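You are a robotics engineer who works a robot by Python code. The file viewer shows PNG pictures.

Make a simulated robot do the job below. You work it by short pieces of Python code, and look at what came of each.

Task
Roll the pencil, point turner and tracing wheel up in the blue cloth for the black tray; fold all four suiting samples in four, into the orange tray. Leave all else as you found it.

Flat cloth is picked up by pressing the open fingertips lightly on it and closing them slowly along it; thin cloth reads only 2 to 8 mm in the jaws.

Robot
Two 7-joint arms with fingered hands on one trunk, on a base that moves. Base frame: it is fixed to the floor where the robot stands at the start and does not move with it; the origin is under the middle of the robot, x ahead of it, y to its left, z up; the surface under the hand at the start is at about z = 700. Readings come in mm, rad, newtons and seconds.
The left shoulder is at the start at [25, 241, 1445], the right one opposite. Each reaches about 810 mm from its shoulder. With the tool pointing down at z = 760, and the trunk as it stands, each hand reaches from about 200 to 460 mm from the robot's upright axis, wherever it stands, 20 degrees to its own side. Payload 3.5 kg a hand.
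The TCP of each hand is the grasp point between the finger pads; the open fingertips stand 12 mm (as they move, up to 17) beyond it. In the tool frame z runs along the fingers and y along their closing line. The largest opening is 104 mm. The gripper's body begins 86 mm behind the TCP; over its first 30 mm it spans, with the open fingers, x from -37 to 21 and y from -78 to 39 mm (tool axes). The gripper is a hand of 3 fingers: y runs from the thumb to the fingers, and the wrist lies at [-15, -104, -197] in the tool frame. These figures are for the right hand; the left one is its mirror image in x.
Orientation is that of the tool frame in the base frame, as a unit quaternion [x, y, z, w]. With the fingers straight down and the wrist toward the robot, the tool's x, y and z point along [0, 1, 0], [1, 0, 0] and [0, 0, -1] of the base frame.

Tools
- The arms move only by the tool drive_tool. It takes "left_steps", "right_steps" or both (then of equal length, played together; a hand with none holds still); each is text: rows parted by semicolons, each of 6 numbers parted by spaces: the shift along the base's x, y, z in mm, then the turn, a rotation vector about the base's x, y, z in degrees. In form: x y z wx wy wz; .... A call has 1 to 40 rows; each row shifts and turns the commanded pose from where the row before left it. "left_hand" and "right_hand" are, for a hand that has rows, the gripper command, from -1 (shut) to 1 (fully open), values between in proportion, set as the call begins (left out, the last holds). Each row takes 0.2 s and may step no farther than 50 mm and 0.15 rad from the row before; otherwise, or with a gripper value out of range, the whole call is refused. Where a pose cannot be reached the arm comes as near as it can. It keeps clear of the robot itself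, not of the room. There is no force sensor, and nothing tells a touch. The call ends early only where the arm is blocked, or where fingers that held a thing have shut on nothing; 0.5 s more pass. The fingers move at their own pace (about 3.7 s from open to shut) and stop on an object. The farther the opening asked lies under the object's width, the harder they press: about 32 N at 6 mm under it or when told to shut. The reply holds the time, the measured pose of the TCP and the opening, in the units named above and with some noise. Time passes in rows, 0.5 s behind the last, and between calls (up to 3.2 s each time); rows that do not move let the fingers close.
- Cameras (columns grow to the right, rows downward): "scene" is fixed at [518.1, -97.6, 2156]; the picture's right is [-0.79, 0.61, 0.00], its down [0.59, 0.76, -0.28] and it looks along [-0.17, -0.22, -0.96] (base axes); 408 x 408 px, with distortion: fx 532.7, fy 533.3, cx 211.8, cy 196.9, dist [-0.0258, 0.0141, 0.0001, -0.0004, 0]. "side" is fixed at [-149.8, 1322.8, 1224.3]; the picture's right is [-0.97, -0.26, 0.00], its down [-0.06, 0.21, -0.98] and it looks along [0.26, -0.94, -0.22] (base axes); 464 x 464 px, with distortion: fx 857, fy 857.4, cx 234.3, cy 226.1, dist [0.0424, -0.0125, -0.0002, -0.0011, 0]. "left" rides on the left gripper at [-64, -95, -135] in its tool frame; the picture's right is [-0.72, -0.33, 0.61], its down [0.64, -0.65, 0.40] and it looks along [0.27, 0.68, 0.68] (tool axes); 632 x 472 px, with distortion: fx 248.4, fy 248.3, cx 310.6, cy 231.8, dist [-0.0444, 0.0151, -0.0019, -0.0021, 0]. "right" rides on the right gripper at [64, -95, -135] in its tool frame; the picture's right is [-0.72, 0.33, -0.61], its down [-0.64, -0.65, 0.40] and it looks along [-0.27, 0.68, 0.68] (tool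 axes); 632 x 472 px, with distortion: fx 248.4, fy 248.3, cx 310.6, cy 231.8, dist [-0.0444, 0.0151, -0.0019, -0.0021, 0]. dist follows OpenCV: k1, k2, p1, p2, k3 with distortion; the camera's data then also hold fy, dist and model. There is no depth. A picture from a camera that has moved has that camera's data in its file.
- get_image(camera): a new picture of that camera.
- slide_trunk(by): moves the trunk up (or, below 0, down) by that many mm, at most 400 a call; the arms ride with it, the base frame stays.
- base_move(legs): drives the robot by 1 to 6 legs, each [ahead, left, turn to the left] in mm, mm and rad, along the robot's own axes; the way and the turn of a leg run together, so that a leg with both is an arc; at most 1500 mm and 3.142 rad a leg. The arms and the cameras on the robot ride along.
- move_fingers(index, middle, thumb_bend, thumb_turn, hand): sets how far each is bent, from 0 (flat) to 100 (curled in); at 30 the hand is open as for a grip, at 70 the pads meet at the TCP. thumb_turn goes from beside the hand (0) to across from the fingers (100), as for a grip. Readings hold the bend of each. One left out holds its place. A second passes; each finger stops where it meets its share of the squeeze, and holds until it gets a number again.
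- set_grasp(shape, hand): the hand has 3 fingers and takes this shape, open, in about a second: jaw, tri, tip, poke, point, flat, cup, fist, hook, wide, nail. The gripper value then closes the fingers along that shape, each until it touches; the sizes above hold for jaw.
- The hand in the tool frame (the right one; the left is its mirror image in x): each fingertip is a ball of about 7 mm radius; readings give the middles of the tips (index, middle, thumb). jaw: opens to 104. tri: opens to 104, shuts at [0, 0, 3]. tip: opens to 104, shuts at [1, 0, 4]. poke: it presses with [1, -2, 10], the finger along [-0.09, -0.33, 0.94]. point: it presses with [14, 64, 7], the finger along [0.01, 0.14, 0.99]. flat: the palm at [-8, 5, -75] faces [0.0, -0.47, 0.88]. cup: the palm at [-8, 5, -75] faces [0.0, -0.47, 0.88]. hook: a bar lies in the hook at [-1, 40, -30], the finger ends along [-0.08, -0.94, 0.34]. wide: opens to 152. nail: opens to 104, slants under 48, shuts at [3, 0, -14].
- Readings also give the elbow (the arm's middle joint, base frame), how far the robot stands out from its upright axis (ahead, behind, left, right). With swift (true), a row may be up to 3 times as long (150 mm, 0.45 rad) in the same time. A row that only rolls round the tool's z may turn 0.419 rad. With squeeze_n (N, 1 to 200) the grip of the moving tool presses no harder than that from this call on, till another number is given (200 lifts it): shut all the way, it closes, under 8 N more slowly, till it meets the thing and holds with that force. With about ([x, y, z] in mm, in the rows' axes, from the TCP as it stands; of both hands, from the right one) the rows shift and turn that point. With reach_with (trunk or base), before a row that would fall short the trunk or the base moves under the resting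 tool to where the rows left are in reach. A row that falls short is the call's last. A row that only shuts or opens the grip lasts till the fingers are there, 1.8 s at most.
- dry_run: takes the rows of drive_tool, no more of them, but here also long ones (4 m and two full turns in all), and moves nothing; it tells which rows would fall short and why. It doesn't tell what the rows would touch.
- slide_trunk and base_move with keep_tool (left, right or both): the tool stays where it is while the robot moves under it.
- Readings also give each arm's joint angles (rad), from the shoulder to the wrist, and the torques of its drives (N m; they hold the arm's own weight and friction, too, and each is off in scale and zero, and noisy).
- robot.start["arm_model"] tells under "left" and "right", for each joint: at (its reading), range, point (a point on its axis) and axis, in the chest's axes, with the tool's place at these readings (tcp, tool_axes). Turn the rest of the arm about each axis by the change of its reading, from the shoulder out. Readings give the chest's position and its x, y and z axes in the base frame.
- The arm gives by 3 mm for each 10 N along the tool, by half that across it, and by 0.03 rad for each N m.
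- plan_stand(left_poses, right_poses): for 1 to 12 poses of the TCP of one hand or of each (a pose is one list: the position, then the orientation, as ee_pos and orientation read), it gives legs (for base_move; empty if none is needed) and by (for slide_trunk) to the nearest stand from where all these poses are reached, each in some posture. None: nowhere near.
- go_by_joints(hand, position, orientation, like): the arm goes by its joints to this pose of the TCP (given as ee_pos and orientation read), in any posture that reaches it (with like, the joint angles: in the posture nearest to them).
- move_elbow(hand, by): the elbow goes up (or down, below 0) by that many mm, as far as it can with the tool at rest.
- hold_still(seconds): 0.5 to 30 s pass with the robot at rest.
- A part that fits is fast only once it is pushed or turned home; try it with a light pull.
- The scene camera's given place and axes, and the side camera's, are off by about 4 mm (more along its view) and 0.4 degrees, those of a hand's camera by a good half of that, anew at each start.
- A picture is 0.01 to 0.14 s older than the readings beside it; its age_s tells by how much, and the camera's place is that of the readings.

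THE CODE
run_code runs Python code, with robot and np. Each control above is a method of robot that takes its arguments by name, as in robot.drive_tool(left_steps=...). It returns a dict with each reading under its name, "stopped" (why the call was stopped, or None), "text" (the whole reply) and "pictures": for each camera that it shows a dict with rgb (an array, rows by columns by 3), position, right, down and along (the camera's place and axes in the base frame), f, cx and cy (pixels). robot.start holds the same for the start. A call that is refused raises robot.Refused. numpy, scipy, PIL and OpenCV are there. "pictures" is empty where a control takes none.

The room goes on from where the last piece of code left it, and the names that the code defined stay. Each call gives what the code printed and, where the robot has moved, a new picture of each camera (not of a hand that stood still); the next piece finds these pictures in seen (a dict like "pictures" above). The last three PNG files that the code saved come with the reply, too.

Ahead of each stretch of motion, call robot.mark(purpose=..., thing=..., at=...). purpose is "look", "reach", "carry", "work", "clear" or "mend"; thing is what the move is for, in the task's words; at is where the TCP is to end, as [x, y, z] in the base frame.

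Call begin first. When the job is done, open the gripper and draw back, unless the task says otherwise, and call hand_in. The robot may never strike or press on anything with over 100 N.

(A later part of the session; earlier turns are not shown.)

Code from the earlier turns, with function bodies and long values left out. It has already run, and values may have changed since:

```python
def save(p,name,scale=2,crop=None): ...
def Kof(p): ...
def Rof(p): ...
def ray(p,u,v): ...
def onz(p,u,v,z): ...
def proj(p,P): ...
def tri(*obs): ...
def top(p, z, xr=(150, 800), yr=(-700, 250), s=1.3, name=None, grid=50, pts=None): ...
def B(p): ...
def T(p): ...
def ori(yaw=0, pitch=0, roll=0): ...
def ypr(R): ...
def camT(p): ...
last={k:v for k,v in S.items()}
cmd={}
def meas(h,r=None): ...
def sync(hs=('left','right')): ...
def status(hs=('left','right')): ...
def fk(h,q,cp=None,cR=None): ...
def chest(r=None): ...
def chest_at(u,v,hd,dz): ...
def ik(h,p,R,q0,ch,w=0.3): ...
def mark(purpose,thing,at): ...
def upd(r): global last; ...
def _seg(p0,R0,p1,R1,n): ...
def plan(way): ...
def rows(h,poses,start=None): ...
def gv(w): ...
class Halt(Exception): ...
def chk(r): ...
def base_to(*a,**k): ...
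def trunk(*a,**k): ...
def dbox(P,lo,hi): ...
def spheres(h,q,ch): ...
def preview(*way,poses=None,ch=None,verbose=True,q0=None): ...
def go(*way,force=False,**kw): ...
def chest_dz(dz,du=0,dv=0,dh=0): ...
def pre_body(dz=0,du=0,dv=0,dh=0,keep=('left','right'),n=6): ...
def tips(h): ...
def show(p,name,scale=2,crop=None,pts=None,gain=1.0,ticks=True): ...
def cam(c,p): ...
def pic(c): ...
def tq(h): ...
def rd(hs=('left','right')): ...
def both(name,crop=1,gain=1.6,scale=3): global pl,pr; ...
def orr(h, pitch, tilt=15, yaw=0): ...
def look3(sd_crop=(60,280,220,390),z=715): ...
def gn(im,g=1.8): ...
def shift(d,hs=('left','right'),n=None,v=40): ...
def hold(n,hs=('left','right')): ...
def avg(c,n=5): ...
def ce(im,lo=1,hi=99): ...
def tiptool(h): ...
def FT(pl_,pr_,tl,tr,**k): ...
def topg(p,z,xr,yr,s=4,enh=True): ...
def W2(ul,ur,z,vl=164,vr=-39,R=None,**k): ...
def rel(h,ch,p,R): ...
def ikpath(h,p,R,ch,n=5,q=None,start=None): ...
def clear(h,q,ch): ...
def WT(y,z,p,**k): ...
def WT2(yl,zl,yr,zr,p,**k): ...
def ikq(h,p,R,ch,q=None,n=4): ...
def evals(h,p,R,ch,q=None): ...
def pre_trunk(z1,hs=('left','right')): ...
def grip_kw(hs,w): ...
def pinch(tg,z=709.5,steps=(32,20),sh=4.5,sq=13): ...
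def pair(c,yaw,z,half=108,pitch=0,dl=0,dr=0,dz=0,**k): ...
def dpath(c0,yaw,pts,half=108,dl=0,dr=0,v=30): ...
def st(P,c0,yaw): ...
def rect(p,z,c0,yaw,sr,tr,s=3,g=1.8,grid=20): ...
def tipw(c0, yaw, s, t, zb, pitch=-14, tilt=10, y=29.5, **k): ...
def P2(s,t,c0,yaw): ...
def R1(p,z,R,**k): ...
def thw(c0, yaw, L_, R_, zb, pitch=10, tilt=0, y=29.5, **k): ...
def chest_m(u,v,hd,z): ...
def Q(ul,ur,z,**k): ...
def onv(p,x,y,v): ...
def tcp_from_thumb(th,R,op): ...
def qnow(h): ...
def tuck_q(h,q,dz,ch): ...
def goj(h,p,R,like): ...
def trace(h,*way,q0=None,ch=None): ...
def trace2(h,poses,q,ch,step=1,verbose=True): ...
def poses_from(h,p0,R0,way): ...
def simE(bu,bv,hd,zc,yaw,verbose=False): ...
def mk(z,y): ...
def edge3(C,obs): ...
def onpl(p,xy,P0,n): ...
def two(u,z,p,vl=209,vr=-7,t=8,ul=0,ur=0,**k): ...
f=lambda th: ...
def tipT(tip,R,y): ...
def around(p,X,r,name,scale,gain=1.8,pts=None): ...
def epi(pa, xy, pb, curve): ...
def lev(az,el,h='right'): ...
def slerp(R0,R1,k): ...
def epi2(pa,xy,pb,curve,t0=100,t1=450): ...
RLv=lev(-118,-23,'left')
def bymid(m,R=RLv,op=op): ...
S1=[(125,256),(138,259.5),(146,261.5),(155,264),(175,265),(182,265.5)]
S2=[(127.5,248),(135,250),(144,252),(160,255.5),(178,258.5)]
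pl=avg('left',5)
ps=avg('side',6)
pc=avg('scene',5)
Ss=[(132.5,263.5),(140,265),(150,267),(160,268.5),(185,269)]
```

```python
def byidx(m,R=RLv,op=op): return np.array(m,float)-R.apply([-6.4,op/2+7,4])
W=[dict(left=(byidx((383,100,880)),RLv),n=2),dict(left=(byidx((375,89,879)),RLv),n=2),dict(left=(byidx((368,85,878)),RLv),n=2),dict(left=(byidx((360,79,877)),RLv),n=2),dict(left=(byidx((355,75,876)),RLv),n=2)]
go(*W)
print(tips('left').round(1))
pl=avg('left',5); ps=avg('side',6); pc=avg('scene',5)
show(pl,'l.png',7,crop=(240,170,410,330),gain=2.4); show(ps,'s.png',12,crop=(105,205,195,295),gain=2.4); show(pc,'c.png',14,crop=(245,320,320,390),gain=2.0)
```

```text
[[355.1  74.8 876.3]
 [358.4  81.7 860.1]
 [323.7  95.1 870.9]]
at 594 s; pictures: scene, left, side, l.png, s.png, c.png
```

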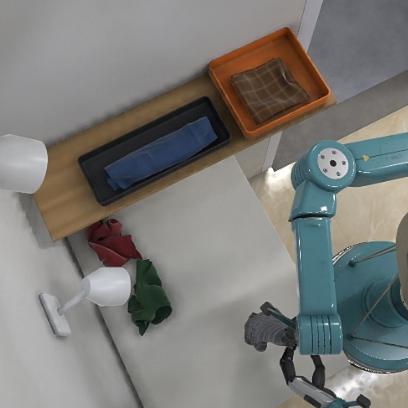

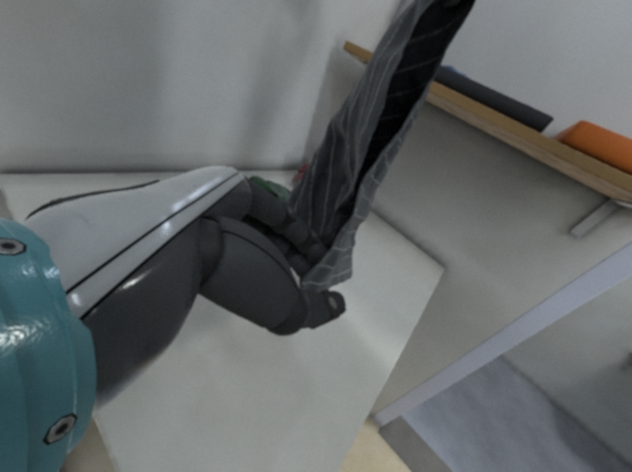

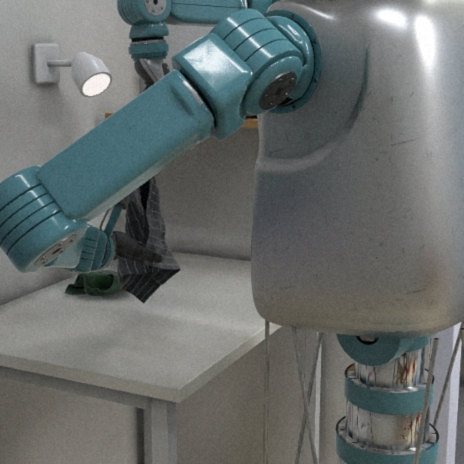

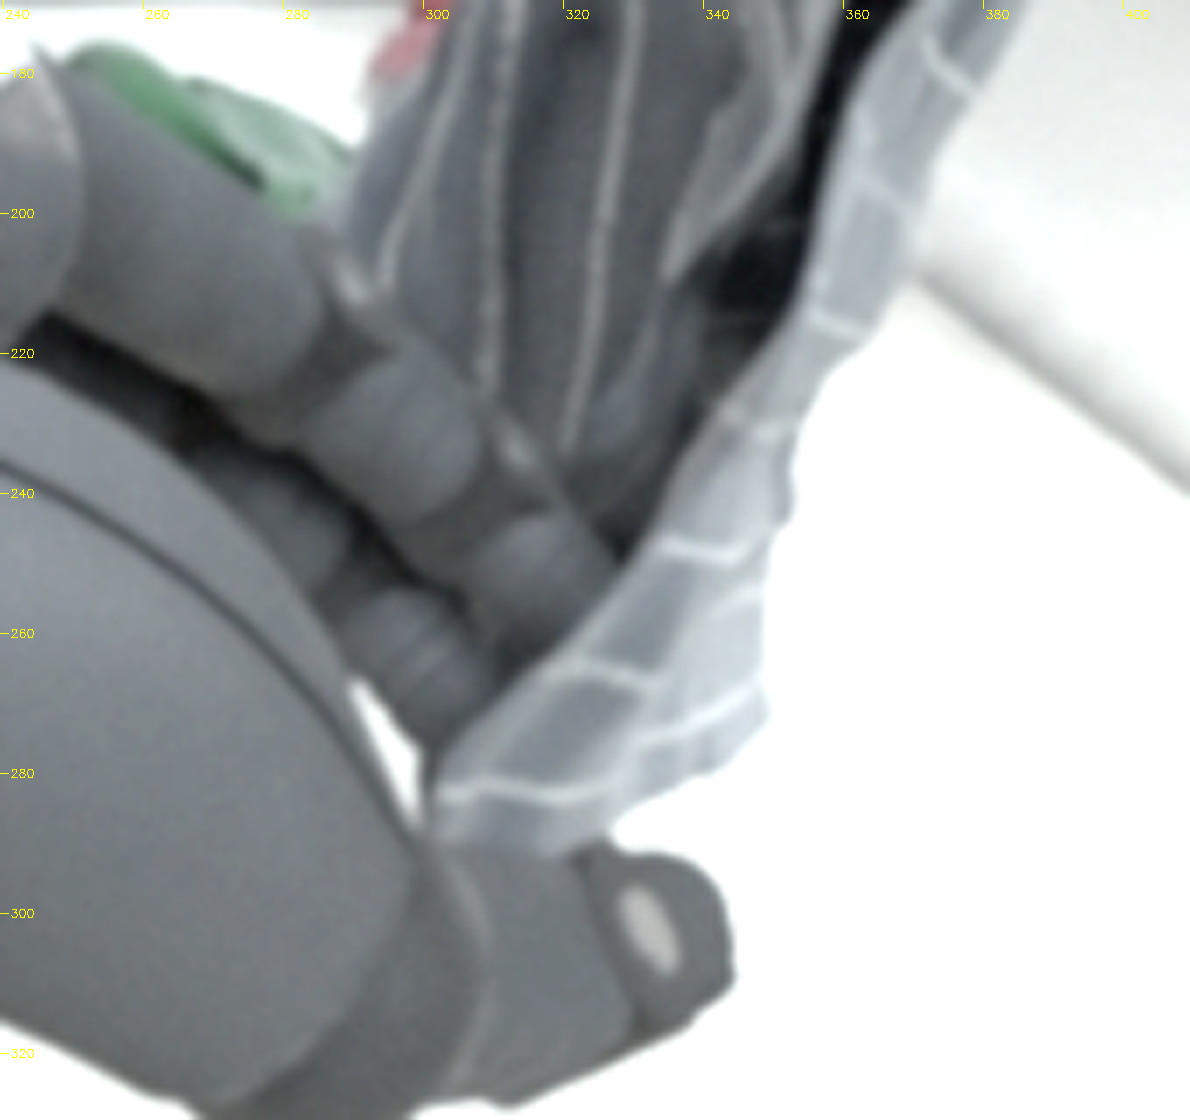

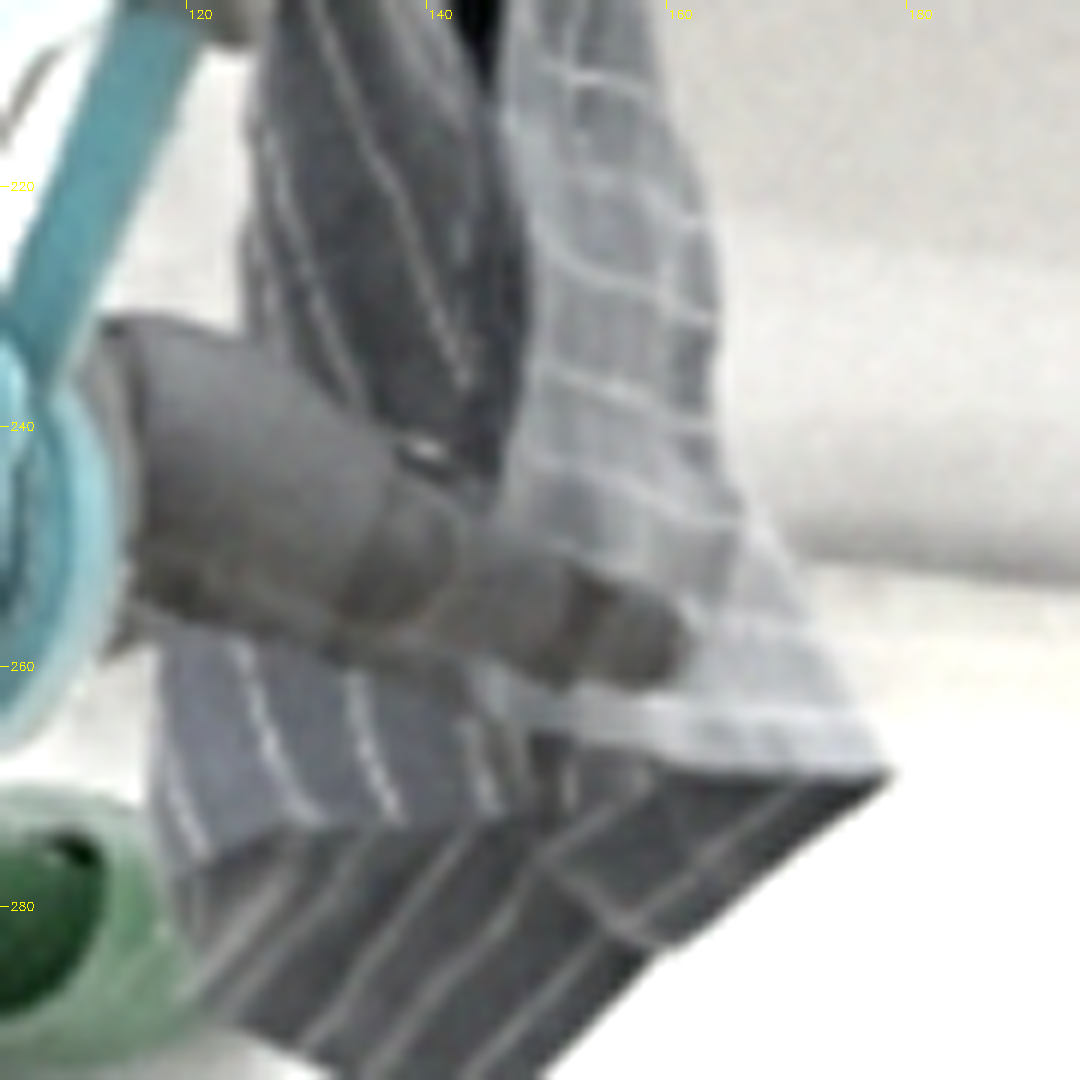

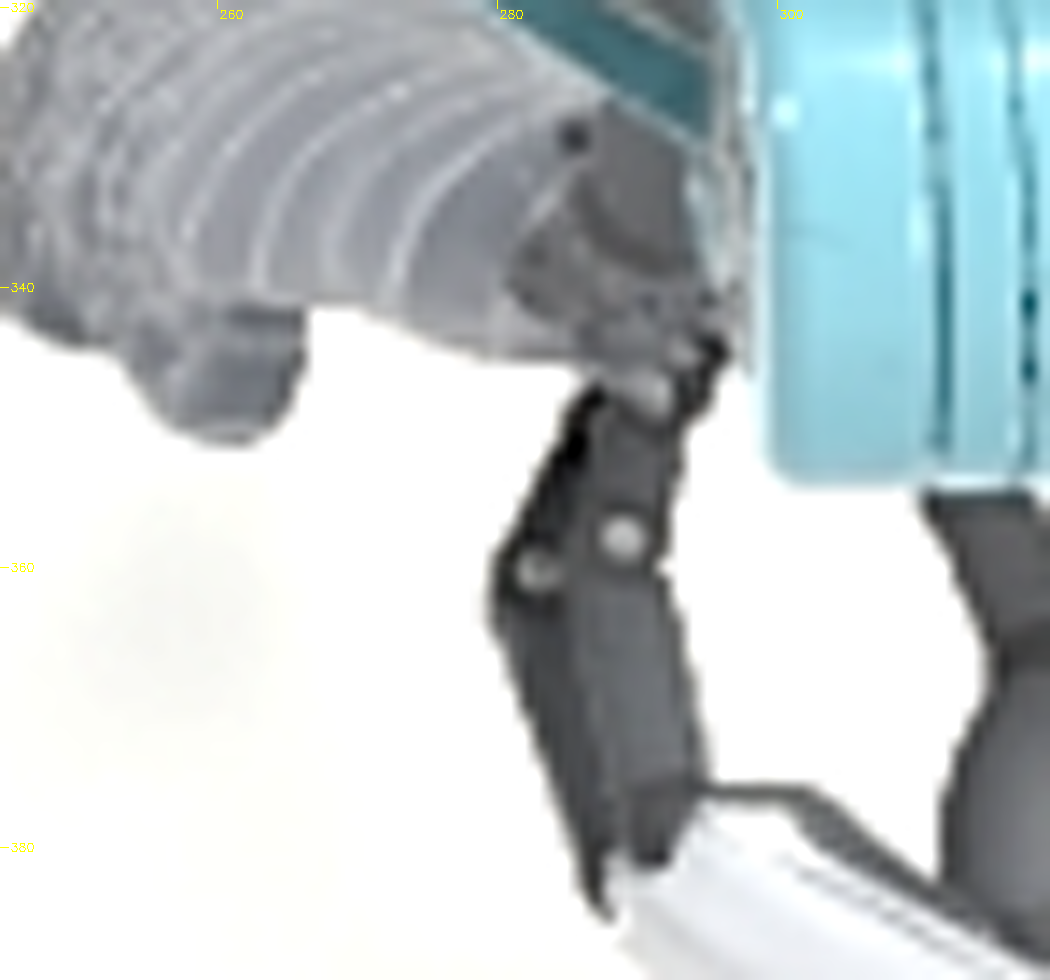

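```python
def intool(h,p,xy,y):
    P,R=meas(h); o,d=ray(p,*xy); o=R.inv().apply(o-P); d=R.inv().apply(d); return (o+d*(y-o[1])/d[1]).round(1)
for y in (10,6):
    print(y,[intool('left',pl,xy,y).tolist() for xy in [(301,290),(302,283),(318,265),(334,247),(318,292),(327,286)]])
P,R=meas('left')
for a,b in [((318,265),(146.5,249)),((334,247),(148,242)),((342,229),(149,234.5)),((301,290),(145,264))]:
    X,e=tri((pl,*a),(ps,*b)); print(X,e,R.inv().apply(X-P).round(1))
```

```text
10 [[24.5, 10.0, 12.7], [17.7, 10.0, 6.3], [-2.9, 10.0, 1.6], [-21.7, 10.0, -2.6], [20.2, 10.0, 30.1], [11.0, 10.0, 31.3]]
6 [[21.1, 6.0, 7.0], [14.6, 6.0, 0.9], [-5.3, 6.0, -3.6], [-23.3, 6.0, -7.7], [17.0, 6.0, 23.8], [8.1, 6.0, 25.0]]
[346.3  91.1 881.5] [0.4, 0.4] [-7.3  2.9 -7.1]
[349.1  78.6 891.5] [1.3, 1.3] [-20.3  11.3  -2.1]
[354.3  67.7 901.2] [0.6, 0.6] [-32.   21.1   0.7]
[346.1  95.8 857.3] [0.5, 0.5] [16.6  0.4 -1.4]
at 594 s; pictures: none, as the robot has not moved
```

```python
p0=cmd['left'][0]
go(dict(left=(p0+RLv.apply([0,5,17]),RLv),n=2))
pl=avg('left',5); ps=avg('side',6)
show(pl,'l.png',7,crop=(240,170,410,330),gain=2.4); show(ps,'s.png',12,crop=(105,205,195,295),gain=2.4)
```

```text
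at 595 s; pictures: scene, left, side, l.png, s.png
```

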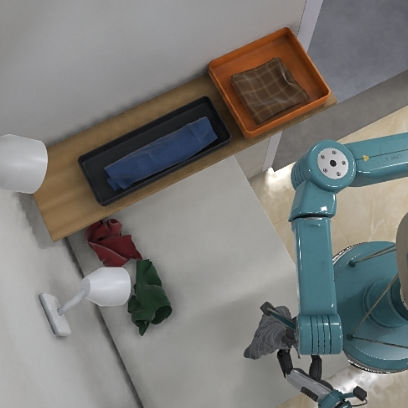

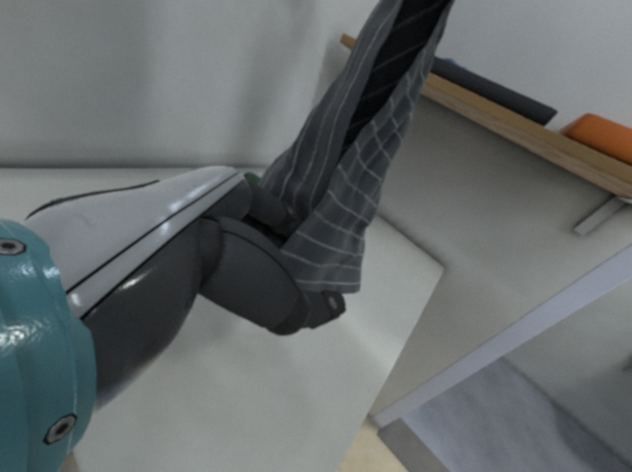

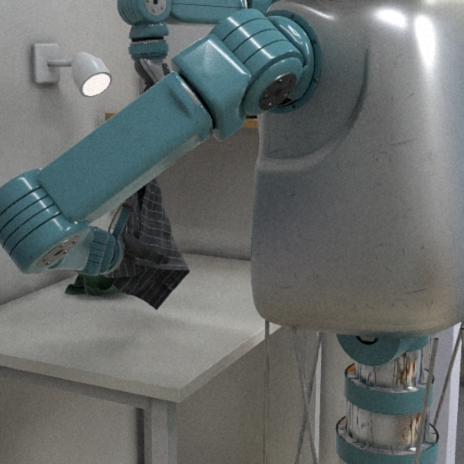

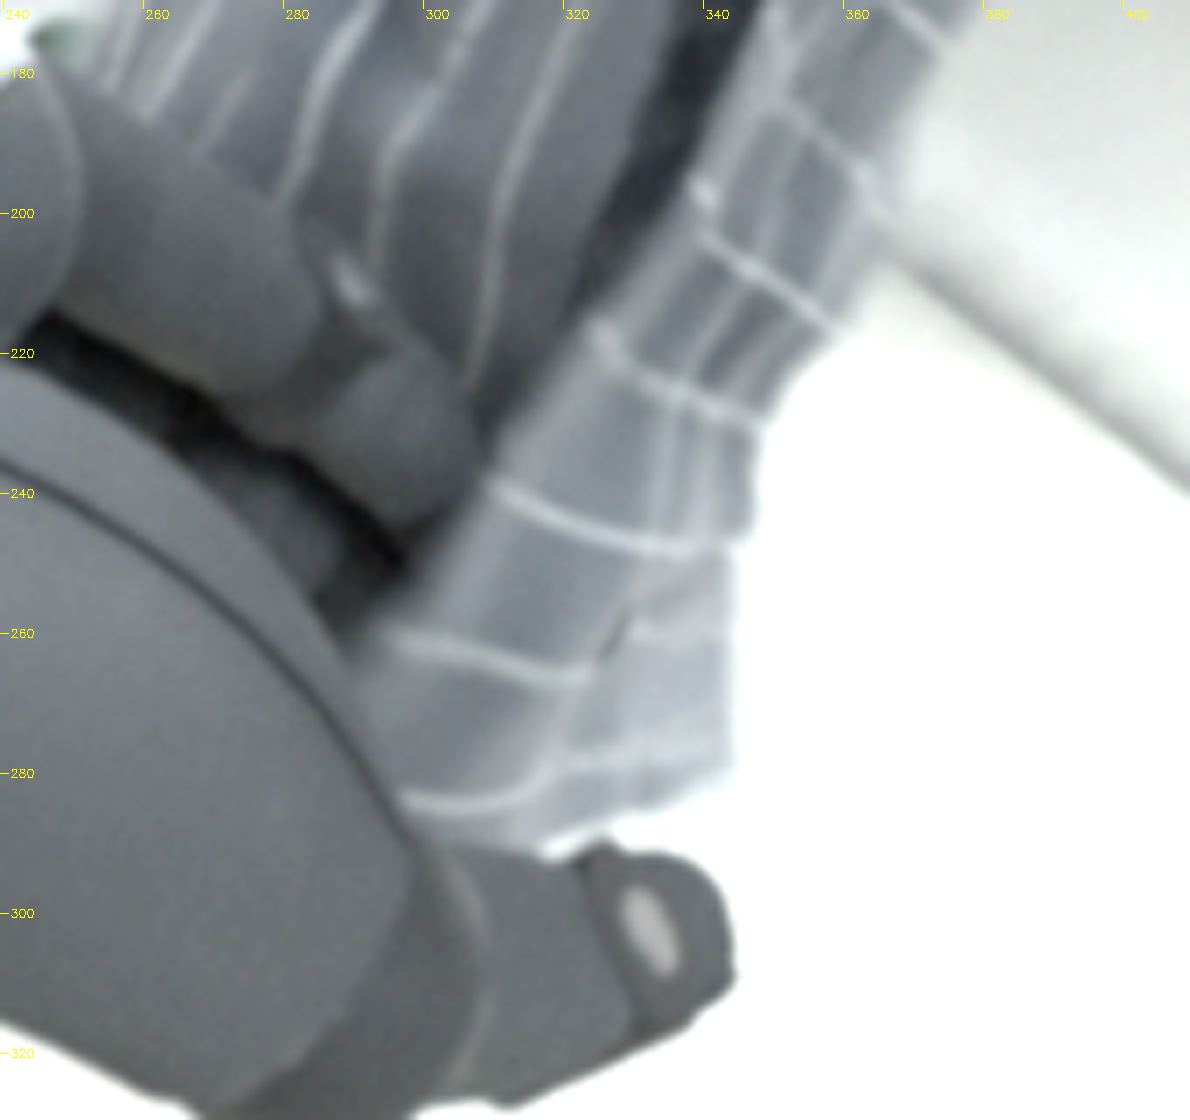

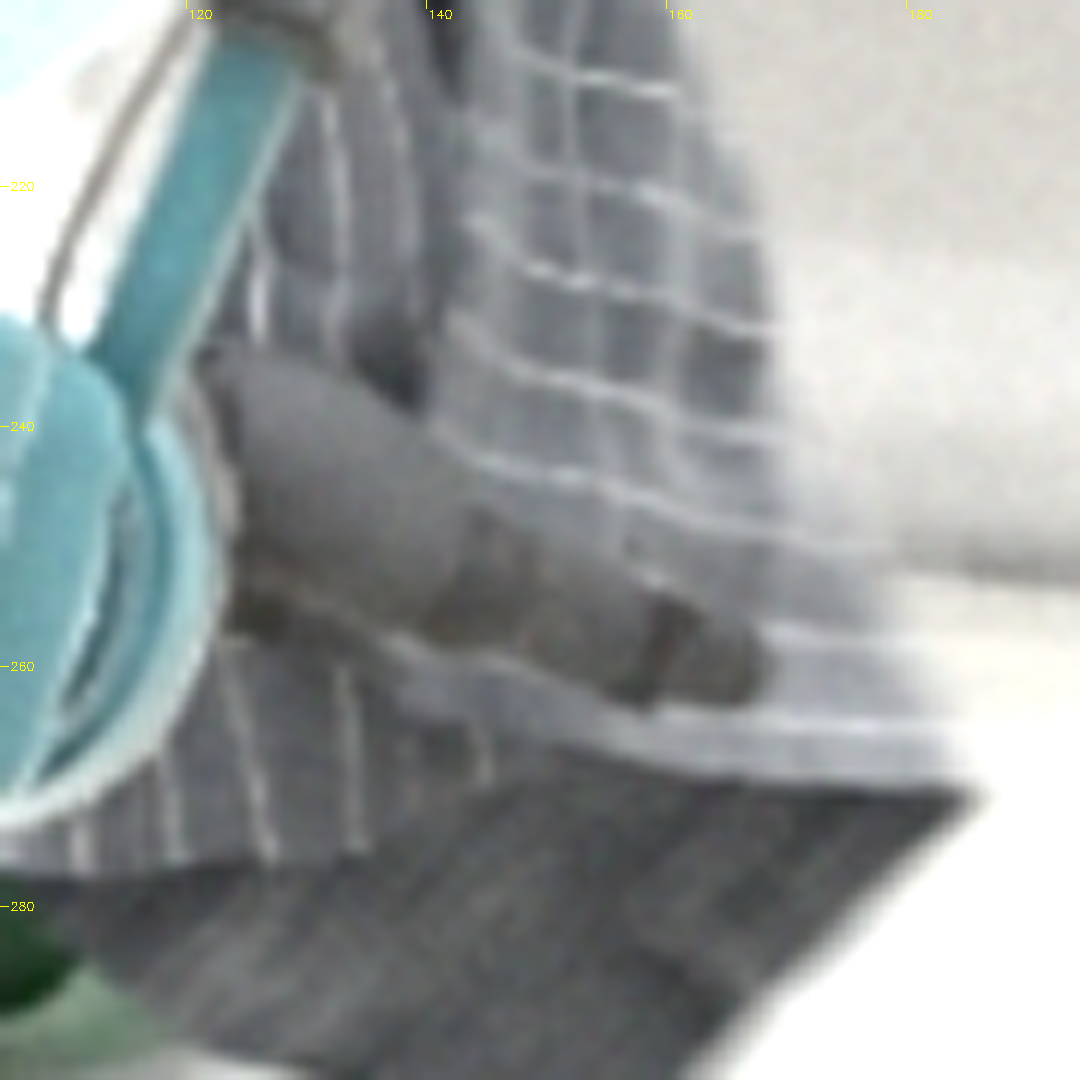

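```python
upd(robot.hold_still(seconds=1.5))
pl=avg('left',5); ps=avg('side',6)
show(pl,'l.png',7,crop=(240,170,410,330),gain=2.4); show(ps,'s.png',12,crop=(105,205,195,295),gain=2.4)
```

```text
at 599 s; pictures: scene, side, l.png, s.png
```

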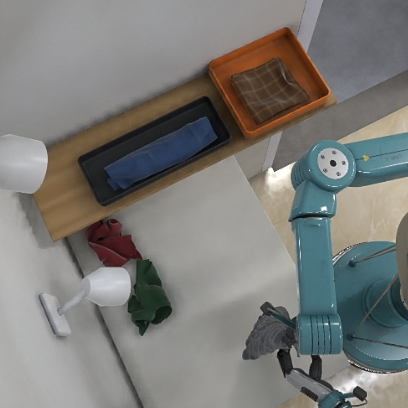

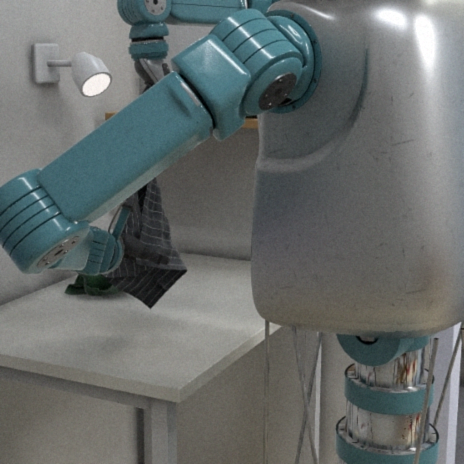

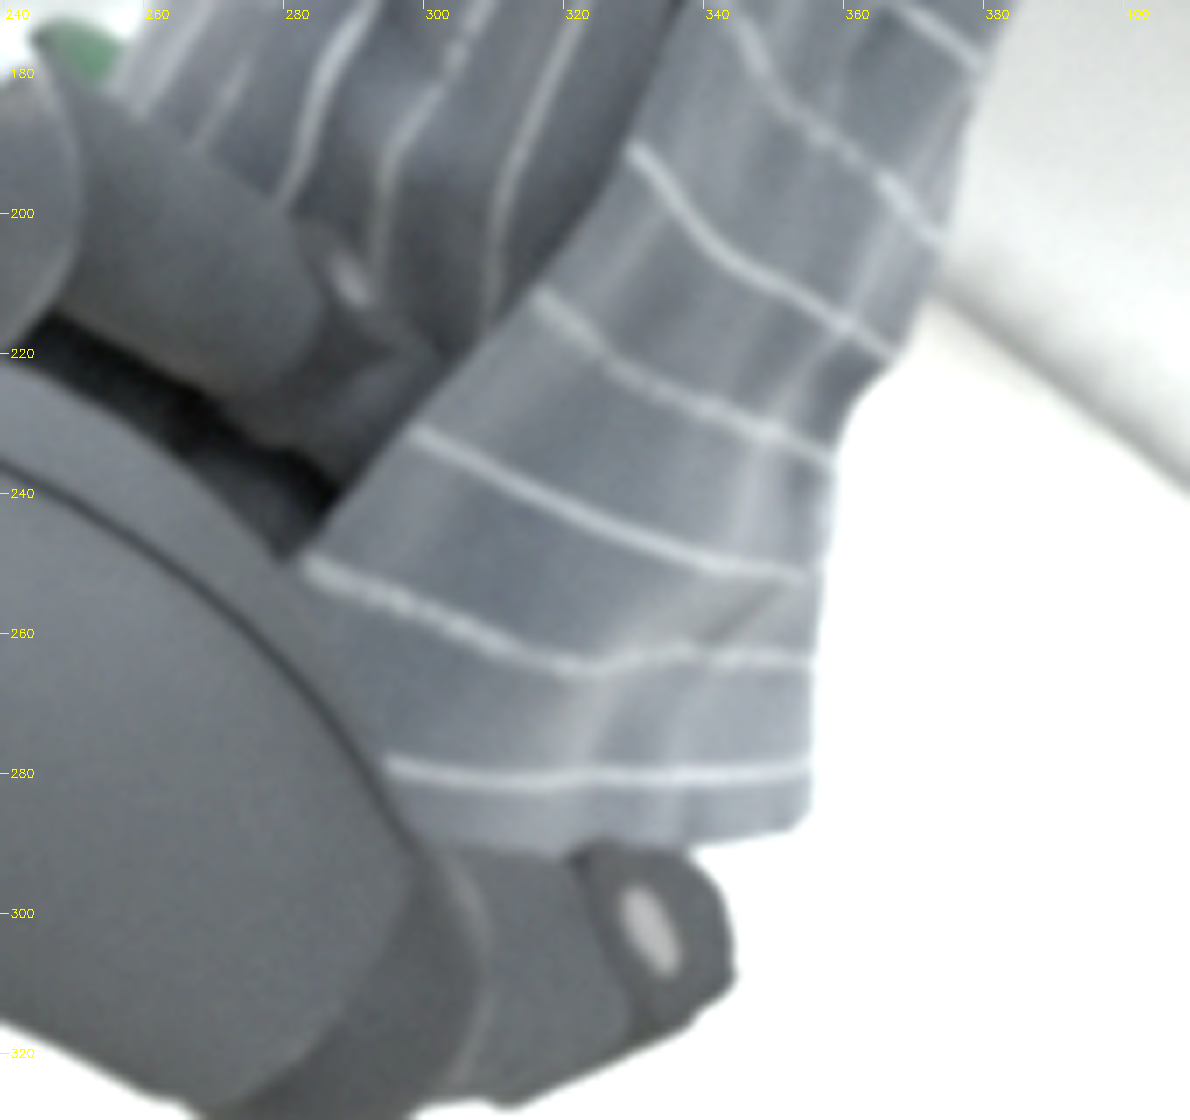

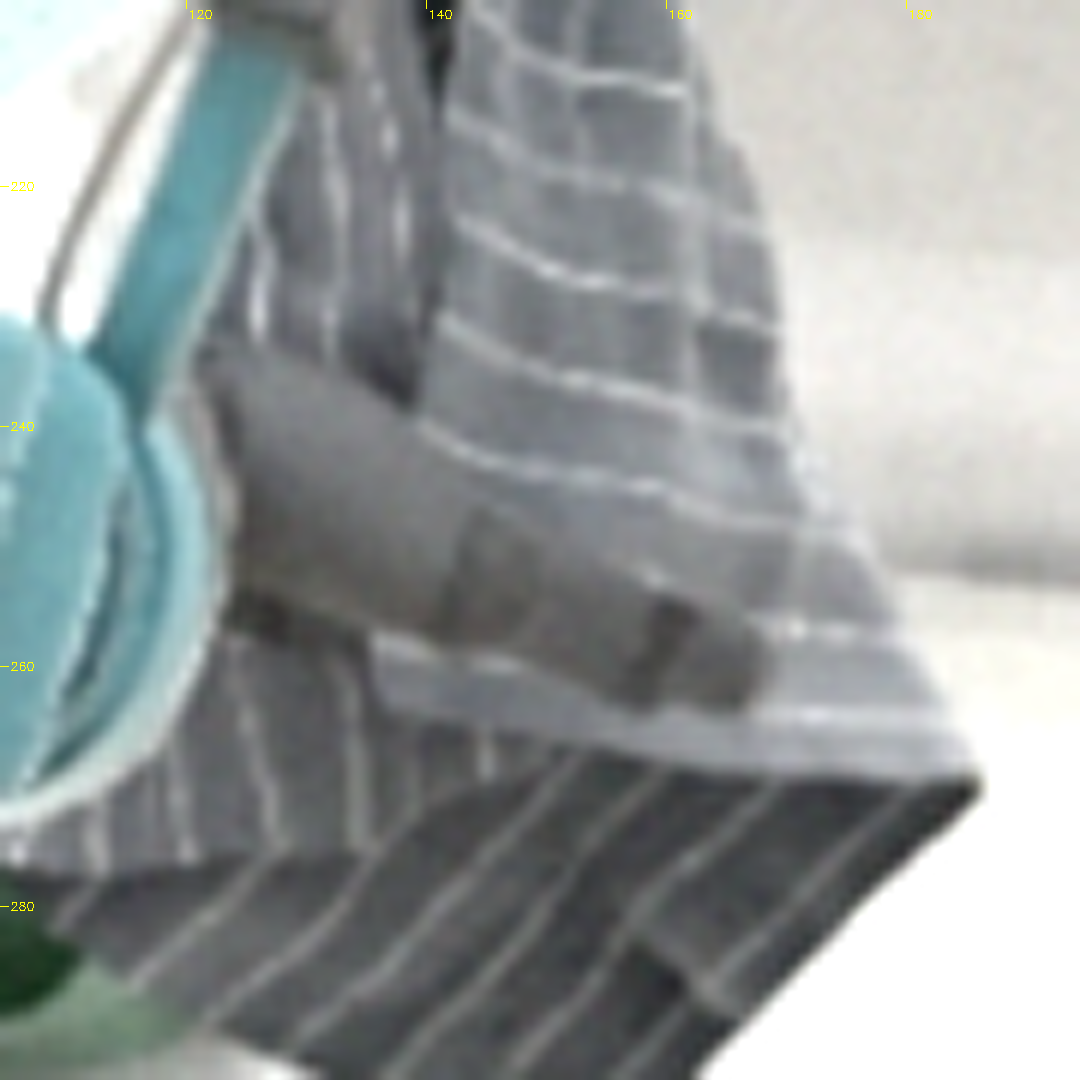

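```python
P,R=meas('left')
for a,b in [((298,231),(139.5,240)),((316,212),(141,231.5)),((329,191),(142.5,223))]:
    X,e=tri((pl,*a),(ps,*b)); print(X,e,R.inv().apply(X-P).round(1))
for xy in [(295,279),(305,281),(318,281.5)]:
    X,e,_=epi2(pl,xy,ps,[(135.5,258),(147,260),(160,264),(175,264)]); print('s1',X,e,R.inv().apply(X-P).round(1))
for xy in [(283,250),(300,257),(312,263),(323,265)]:
    X,e,_=epi2(pl,xy,ps,[(137.5,249),(148,251),(158,253),(170,256.5)]); print('s2',X,e,R.inv().apply(X-P).round(1))
```

```text
[360.6  90.4 895.2] [0.9, 0.9] [-17.6  10.8 -35.5]
[361.3  81.9 908.2] [0.2, 0.2] [-32.4  15.5 -34. ]
[365.3  70.8 920. ] [0.2, 0.2] [-46.3  24.3 -31.3]
s1 [348.   87.1 861.6] 0.0 [  9.8   1.2 -14.2]
s1 [344.8  76.3 856.8] 0.0 [ 9.9  3.5 -2.2]
s1 [341.9  57.2 848.7] 0.1 [10.3 10.  17.8]
s2 [360.8  97.6 881.5] 0.7 [ -2.5   7.6 -36.1]
s2 [353.4  86.2 877.6] 0.1 [ -4.2   6.4 -22.1]
s2 [347.   78.1 874.6] 0.1 [ -5.4   4.6 -11.5]
s2 [343.7  65.  869.8] 0.0 [-6.1  7.9  2.4]
at 599 s; pictures: none, as the robot has not moved
```

```python
p0=cmd['left'][0]
go(dict(left=(p0+RLv.apply([0,1,-15]),RLv),n=3))
go(dict(left=(p0+RLv.apply([0,4,-16]),RLv),n=6),L=0,squeeze_n=13)
print(last['left_width'],tiptool('left').round(1))
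pl=avg('left',5); ps=avg('side',6)
show(pl,'l.png',7,crop=(240,170,410,330),gain=2.4); show(ps,'s.png',12,crop=(105,205,195,295),gain=2.4)
```

```text
0.0 [[-7.6  0.9  4.3]
 [11.2 -1.   4.1]
 [ 0.7 -9.4  4.3]]
at 603 s; pictures: scene, left, side, l.png, s.png
```

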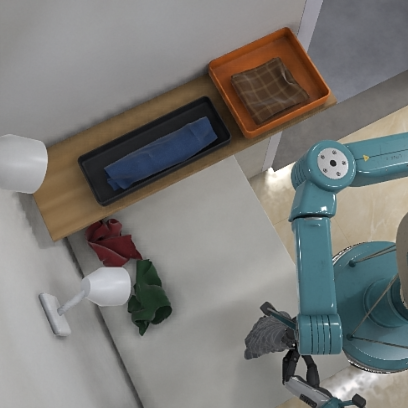

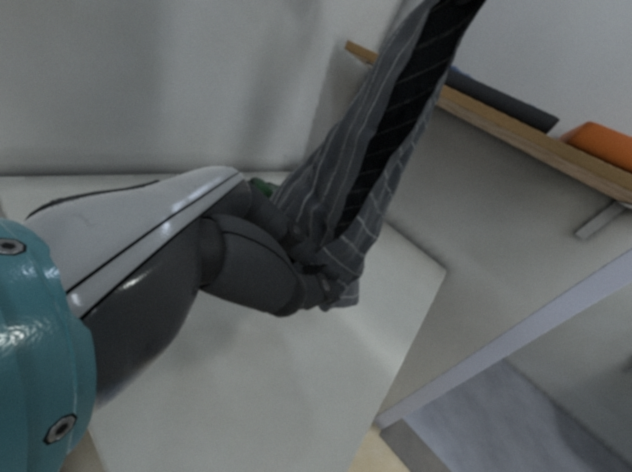

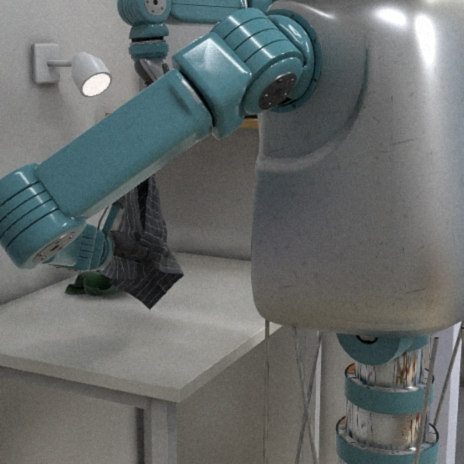

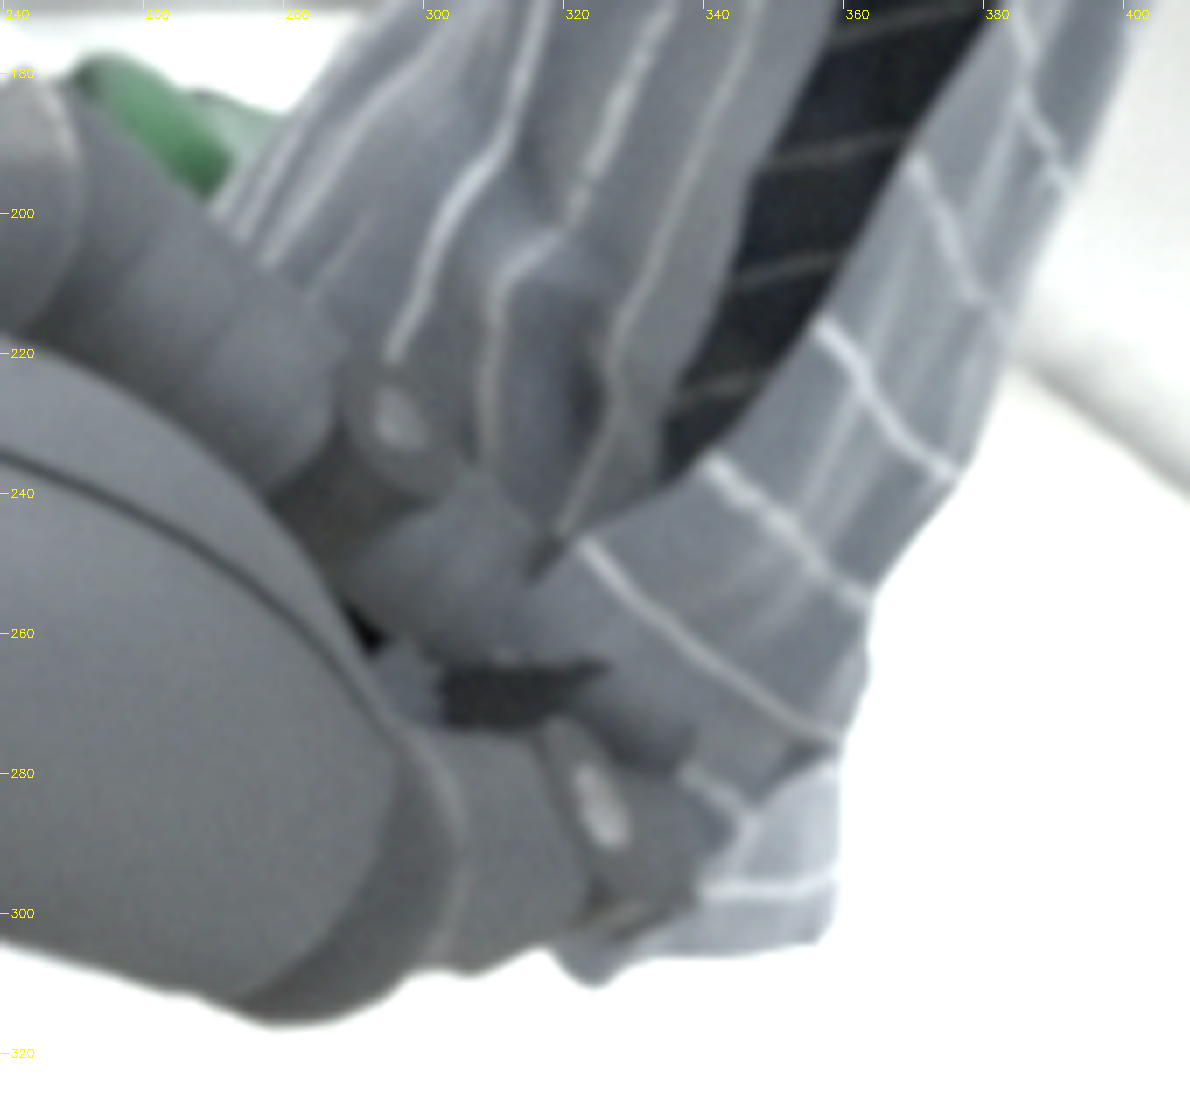

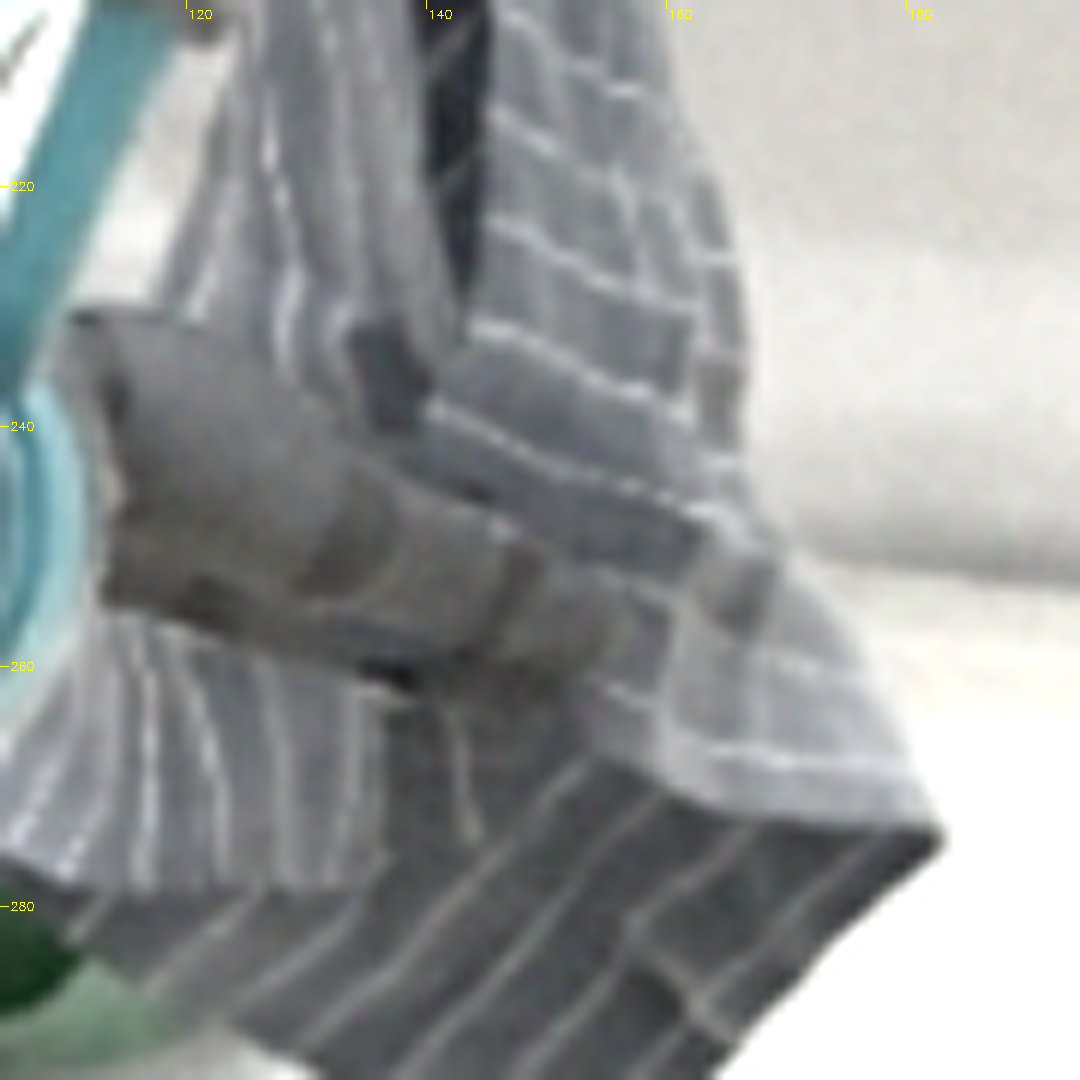

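```python
RL0=cmd['left'][1]; RLm=orr('left',5,25,-35); RL1=orr('left',5,8,0)
W=[dict(right=((405,38,1040),ori(140,-22)),left=((375,120,895),slerp(RL0,RLm,0.5))),
   dict(right=((430,30,1010),ori(85,-12)),left=((410,170,925),RLm)),
   dict(right=((452,24,980),ori(35,-3)),left=((445,205,952),slerp(RLm,RL1,0.6))),
   two(465,965,5,vl=219,vr=19)]
for w in W: print(np.linalg.norm(np.array(w['left'][0],float)-w['right'][0]).round())
preview(*W); q=trace('left',*W); q=trace('right',*W)
```

```text
169.0
165.0
183.0
200.0
left 28 rows; clearance (177, 'table', 13, 0) ik err 0.0 end elbow [ 282.  534. 1162.] q [ 1.53  0.92 -1.54  2.15  0.69 -1.35  1.59] ext 328
right 28 rows; clearance (78, 'otray', 5, 27) ik err 0.0 end elbow [ 194. -253. 1206.] q [ 1.76  0.37 -1.8   1.7   0.89 -0.99  1.43] ext 427
[353.  88. 874.] [ 230.  535. 1043.] (177, 'table', 13) [ 0.88  0.87 -1.37  1.8   2.2  -0.17 -0.02]
[356.  93. 877.] [ 236.  538. 1055.] (185, 'table', 13) [ 0.95  0.89 -1.43  1.82  2.07 -0.15  0.12]
[359.  97. 880.] [ 243.  541. 1068.] (193, 'table', 13) [ 1.02  0.91 -1.5   1.85  1.92 -0.14  0.27]
[362. 102. 883.] [ 249.  542. 1081.] (200, 'table', 14) [ 1.1   0.93 -1.57  1.87  1.74 -0.13  0.46]
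[365. 106. 886.] [ 251.  545. 1089.] (206, 'table', 14) [ 1.14  0.94 -1.59  1.89  1.53 -0.15  0.66]
[369. 111. 889.] [ 250.  547. 1093.] (213, 'table', 14) [ 1.15  0.95 -1.57  1.91  1.38 -0.19  0.78]
[372. 115. 892.] [ 250.  550. 1096.] (219, 'table', 14) [ 1.15  0.96 -1.55  1.93  1.29 -0.24  0.85]
[375. 120. 895.] [ 249.  552. 1098.] (225, 'table', 14) [ 1.16  0.97 -1.53  1.95  1.23 -0.29  0.89]
[379. 126. 899.] [ 248.  555. 1102.] (232, 'table', 14) [ 1.17  0.99 -1.51  1.96  1.21 -0.33  0.89]
[384. 132. 902.] [ 248.  557. 1106.] (238, 'table', 14) [ 1.18  1.   -1.49  1.97  1.19 -0.38  0.89]
[388. 139. 906.] [ 247.  559. 1110.] (244, 'table', 14) [ 1.2   1.01 -1.48  1.99  1.17 -0.43  0.88]
[392. 145. 910.] [ 247.  561. 1113.] (251, 'table', 14) [ 1.21  1.02 -1.47  2.    1.15 -0.47  0.87]
[397. 151. 914.] [ 247.  563. 1117.] (257, 'table', 14) [ 1.22  1.03 -1.45  2.01  1.14 -0.51  0.86]
[401. 158. 918.] [ 246.  564. 1120.] (263, 'table', 14) [ 1.24  1.04 -1.44  2.02  1.13 -0.55  0.85]
[406. 164. 921.] [ 246.  566. 1123.] (269, 'table', 14) [ 1.25  1.04 -1.43  2.03  1.12 -0.59  0.84]
[410. 170. 925.] [ 246.  567. 1126.] (274, 'table', 14) [ 1.26  1.05 -1.42  2.04  1.1  -0.63  0.83]
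[415. 175. 929.] [ 246.  568. 1128.] (279, 'table', 14) [ 1.27  1.05 -1.41  2.07  1.02 -0.69  0.93]
[420. 180. 933.] [ 246.  568. 1130.] (284, 'table', 14) [ 1.28  1.06 -1.4   2.09  0.96 -0.74  1.02]
[425. 185. 937.] [ 247.  568. 1132.] (284, 'wall', 14) [ 1.29  1.06 -1.4   2.11  0.9  -0.8   1.1 ]
[430. 190. 940.] [ 249.  567. 1135.] (281, 'wall', 14) [ 1.31  1.05 -1.4   2.12  0.86 -0.86  1.17]
[435. 195. 944.] [ 251.  565. 1137.] (278, 'wall', 14) [ 1.33  1.05 -1.4   2.14  0.82 -0.93  1.23]
[440. 200. 948.] [ 254.  563. 1140.] (275, 'wall', 14) [ 1.35  1.04 -1.41  2.15  0.79 -0.99  1.29]
[445. 205. 952.] [ 257.  561. 1143.] (272, 'wall', 14) [ 1.38  1.03 -1.42  2.16  0.76 -1.06  1.34]
[449. 208. 955.] [ 261.  556. 1146.] (270, 'wall', 14) [ 1.4   1.01 -1.44  2.16  0.74 -1.12  1.39]
[453. 211. 957.] [ 266.  551. 1149.] (268, 'wall', 14) [ 1.43  0.99 -1.46  2.16  0.72 -1.18  1.45]
[457. 213. 960.] [ 271.  546. 1153.] (265, 'wall', 14) [ 1.46  0.97 -1.48  2.16  0.71 -1.24  1.49]
[461. 216. 962.] [ 276.  540. 1157.] (262, 'wall', 14) [ 1.49  0.95 -1.51  2.15  0.7  -1.3   1.54]
[465. 219. 965.] [ 282.  534. 1162.] (260, 'wall', 14) [ 1.53  0.92 -1.54  2.15  0.69 -1.35  1.59]
[ 388.   44. 1053.] [ 216. -175. 1264.] (174, 'otray', 5) [ 1.93  0.1  -1.61  1.4   1.89 -1.65 -2.21]
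[ 390.   43. 1051.] [ 217. -171. 1263.] (177, 'otray', 5) [ 1.93  0.08 -1.62  1.35  1.91 -1.64 -2.12]
[ 392.   42. 1049.] [ 219. -166. 1262.] (179, 'otray', 5) [ 1.92  0.07 -1.63  1.3   1.94 -1.64 -2.04]
[ 395.   42. 1048.] [ 220. -162. 1260.] (181, 'otray', 5) [ 1.92  0.06 -1.64  1.25  1.96 -1.63 -1.95]
[ 398.   41. 1046.] [ 221. -159. 1259.] (183, 'otray', 5) [ 1.92  0.04 -1.65  1.21  1.99 -1.62 -1.87]
[ 400.   40. 1044.] [ 222. -156. 1257.] (185, 'otray', 5) [ 1.91  0.03 -1.65  1.16  2.01 -1.61 -1.78]
[ 402.   39. 1042.] [ 222. -153. 1255.] (186, 'otray', 5) [ 1.91  0.02 -1.66  1.12  2.03 -1.6  -1.7 ]
[ 405.   38. 1040.] [ 223. -151. 1254.] (183, 'lamp', 11) [ 1.9   0.02 -1.67  1.08  2.05 -1.59 -1.61]
[ 408.   37. 1036.] [ 223. -155. 1251.] (173, 'lamp', 11) [ 1.89  0.03 -1.68  1.07  2.07 -1.55 -1.53]
[ 411.   36. 1032.] [ 222. -160. 1249.] (163, 'lamp', 11) [ 1.89  0.05 -1.69  1.06  2.08 -1.51 -1.43]
[ 414.   35. 1029.] [ 222. -165. 1247.] (154, 'lamp', 11) [ 1.88  0.06 -1.7   1.07  2.1  -1.46 -1.34]
[ 418.   34. 1025.] [ 221. -171. 1246.] (146, 'lamp', 11) [ 1.88  0.08 -1.71  1.07  2.1  -1.41 -1.25]
[ 421.   33. 1021.] [ 220. -177. 1244.] (140, 'lamp', 11) [ 1.87  0.1  -1.72  1.09  2.11 -1.35 -1.15]
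[ 424.   32. 1018.] [ 218. -184. 1243.] (134, 'lamp', 11) [ 1.87  0.13 -1.73  1.11  2.11 -1.3  -1.04]
[ 427.   31. 1014.] [ 216. -191. 1242.] (130, 'lamp', 11) [ 1.87  0.15 -1.74  1.13  2.11 -1.24 -0.94]
[ 430.   30. 1010.] [ 215. -198. 1241.] (127, 'lamp', 11) [ 1.87  0.17 -1.76  1.15  2.1  -1.18 -0.82]
[ 433.   29. 1006.] [ 211. -208. 1241.] (129, 'lamp', 11) [ 1.87  0.21 -1.77  1.22  2.06 -1.1  -0.69]
[ 436.   28. 1001.] [ 208. -217. 1241.] (128, 'otray', 5) [ 1.87  0.24 -1.79  1.27  2.01 -1.02 -0.53]
[439.  27. 997.] [ 204. -225. 1242.] (123, 'otray', 5) [ 1.88  0.27 -1.81  1.33  1.94 -0.95 -0.37]
[443.  27. 993.] [ 201. -231. 1243.] (120, 'otray', 5) [ 1.88  0.29 -1.83  1.39  1.86 -0.88 -0.19]
[446.  26. 989.] [ 199. -235. 1246.] (119, 'otray', 5) [ 1.9   0.3  -1.86  1.44  1.77 -0.82  0.  ]
[449.  25. 984.] [ 197. -238. 1248.] (119, 'otray', 5) [ 1.91  0.31 -1.9   1.48  1.67 -0.77  0.21]
[452.  24. 980.] [ 196. -239. 1250.] (120, 'otray', 5) [ 1.92  0.32 -1.92  1.52  1.55 -0.75  0.44]
[455.  23. 977.] [ 195. -241. 1253.] (121, 'otray', 5) [ 1.93  0.32 -1.96  1.57  1.42 -0.72  0.67]
[457.  22. 974.] [ 194. -244. 1250.] (116, 'otray', 5) [ 1.92  0.34 -1.96  1.61  1.27 -0.74  0.91]
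[460.  21. 971.] [ 194. -248. 1240.] (107, 'otray', 5) [ 1.89  0.35 -1.93  1.65  1.13 -0.79  1.12]
[462.  20. 968.] [ 194. -251. 1226.] (94, 'otray', 5) [ 1.83  0.36 -1.87  1.67  1.   -0.88  1.29]
[465.  19. 965.] [ 194. -253. 1206.] (78, 'otray', 5) [ 1.76  0.37 -1.8   1.7   0.89 -0.99  1.43]
at 603 s; pictures: none, as the robot has not moved
```

```python
RLm=orr('left',5,22,-50)
W=[dict(right=((405,40,1040),ori(140,-22)),left=((375,120,895),slerp(RL0,RLm,0.5))),
   dict(right=((432,34,1010),ori(85,-12)),left=((412,172,925),RLm)),
   dict(right=((454,28,980),ori(35,-3)),left=((447,205,952),slerp(RLm,RL1,0.6))),
   two(465,965,5,vl=217,vr=22)]
preview(*W)
mark('work','grey suiting sample, spread it',(465,217,965))
go(*W); status()
pl=avg('left',4); pr=avg('right',4); ps=avg('side',4); pc=avg('scene',4)
show(pl,'l.png',2,gain=1.6); show(pr,'r.png',2,gain=1.6); show(ps,'s.png',4,crop=(0,120,240,380),gain=1.8)
```

```text
left 28 rows; clearance (178, 'table', 13, 0) ik err 0.0 end elbow [ 280.  532. 1146.] q [ 1.44  0.91 -1.43  2.14  0.67 -1.39  1.54] ext 329
right 28 rows; clearance (84, 'otray', 5, 27) ik err 0.0 end elbow [ 196. -249. 1211.] q [ 1.78  0.35 -1.82  1.69  0.89 -0.98  1.45] ext 427
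left pos [464.7 217.4 966.3] ypr [-0.1  5.2 -7.8] err [-0.3  0.4  1.3] w 0.0 elbow [ 289.  526. 1215.] q [ 1.82  0.89 -1.89  2.14  0.74 -1.23  1.74]
right pos [464.5  22.4 962.8] ypr [-0.   5.   7.8] err [-0.5  0.4 -2.2] w 0.0 elbow [ 198. -236. 1246.] q [ 1.9   0.3  -2.    1.69  0.93 -0.86  1.57]
t 609.8 base [-82. 140.] -12.7 chest [ -38.  131. 1202.] stopped None
at 610 s; pictures: scene, right, left, side, l.png, r.png, s.png
```

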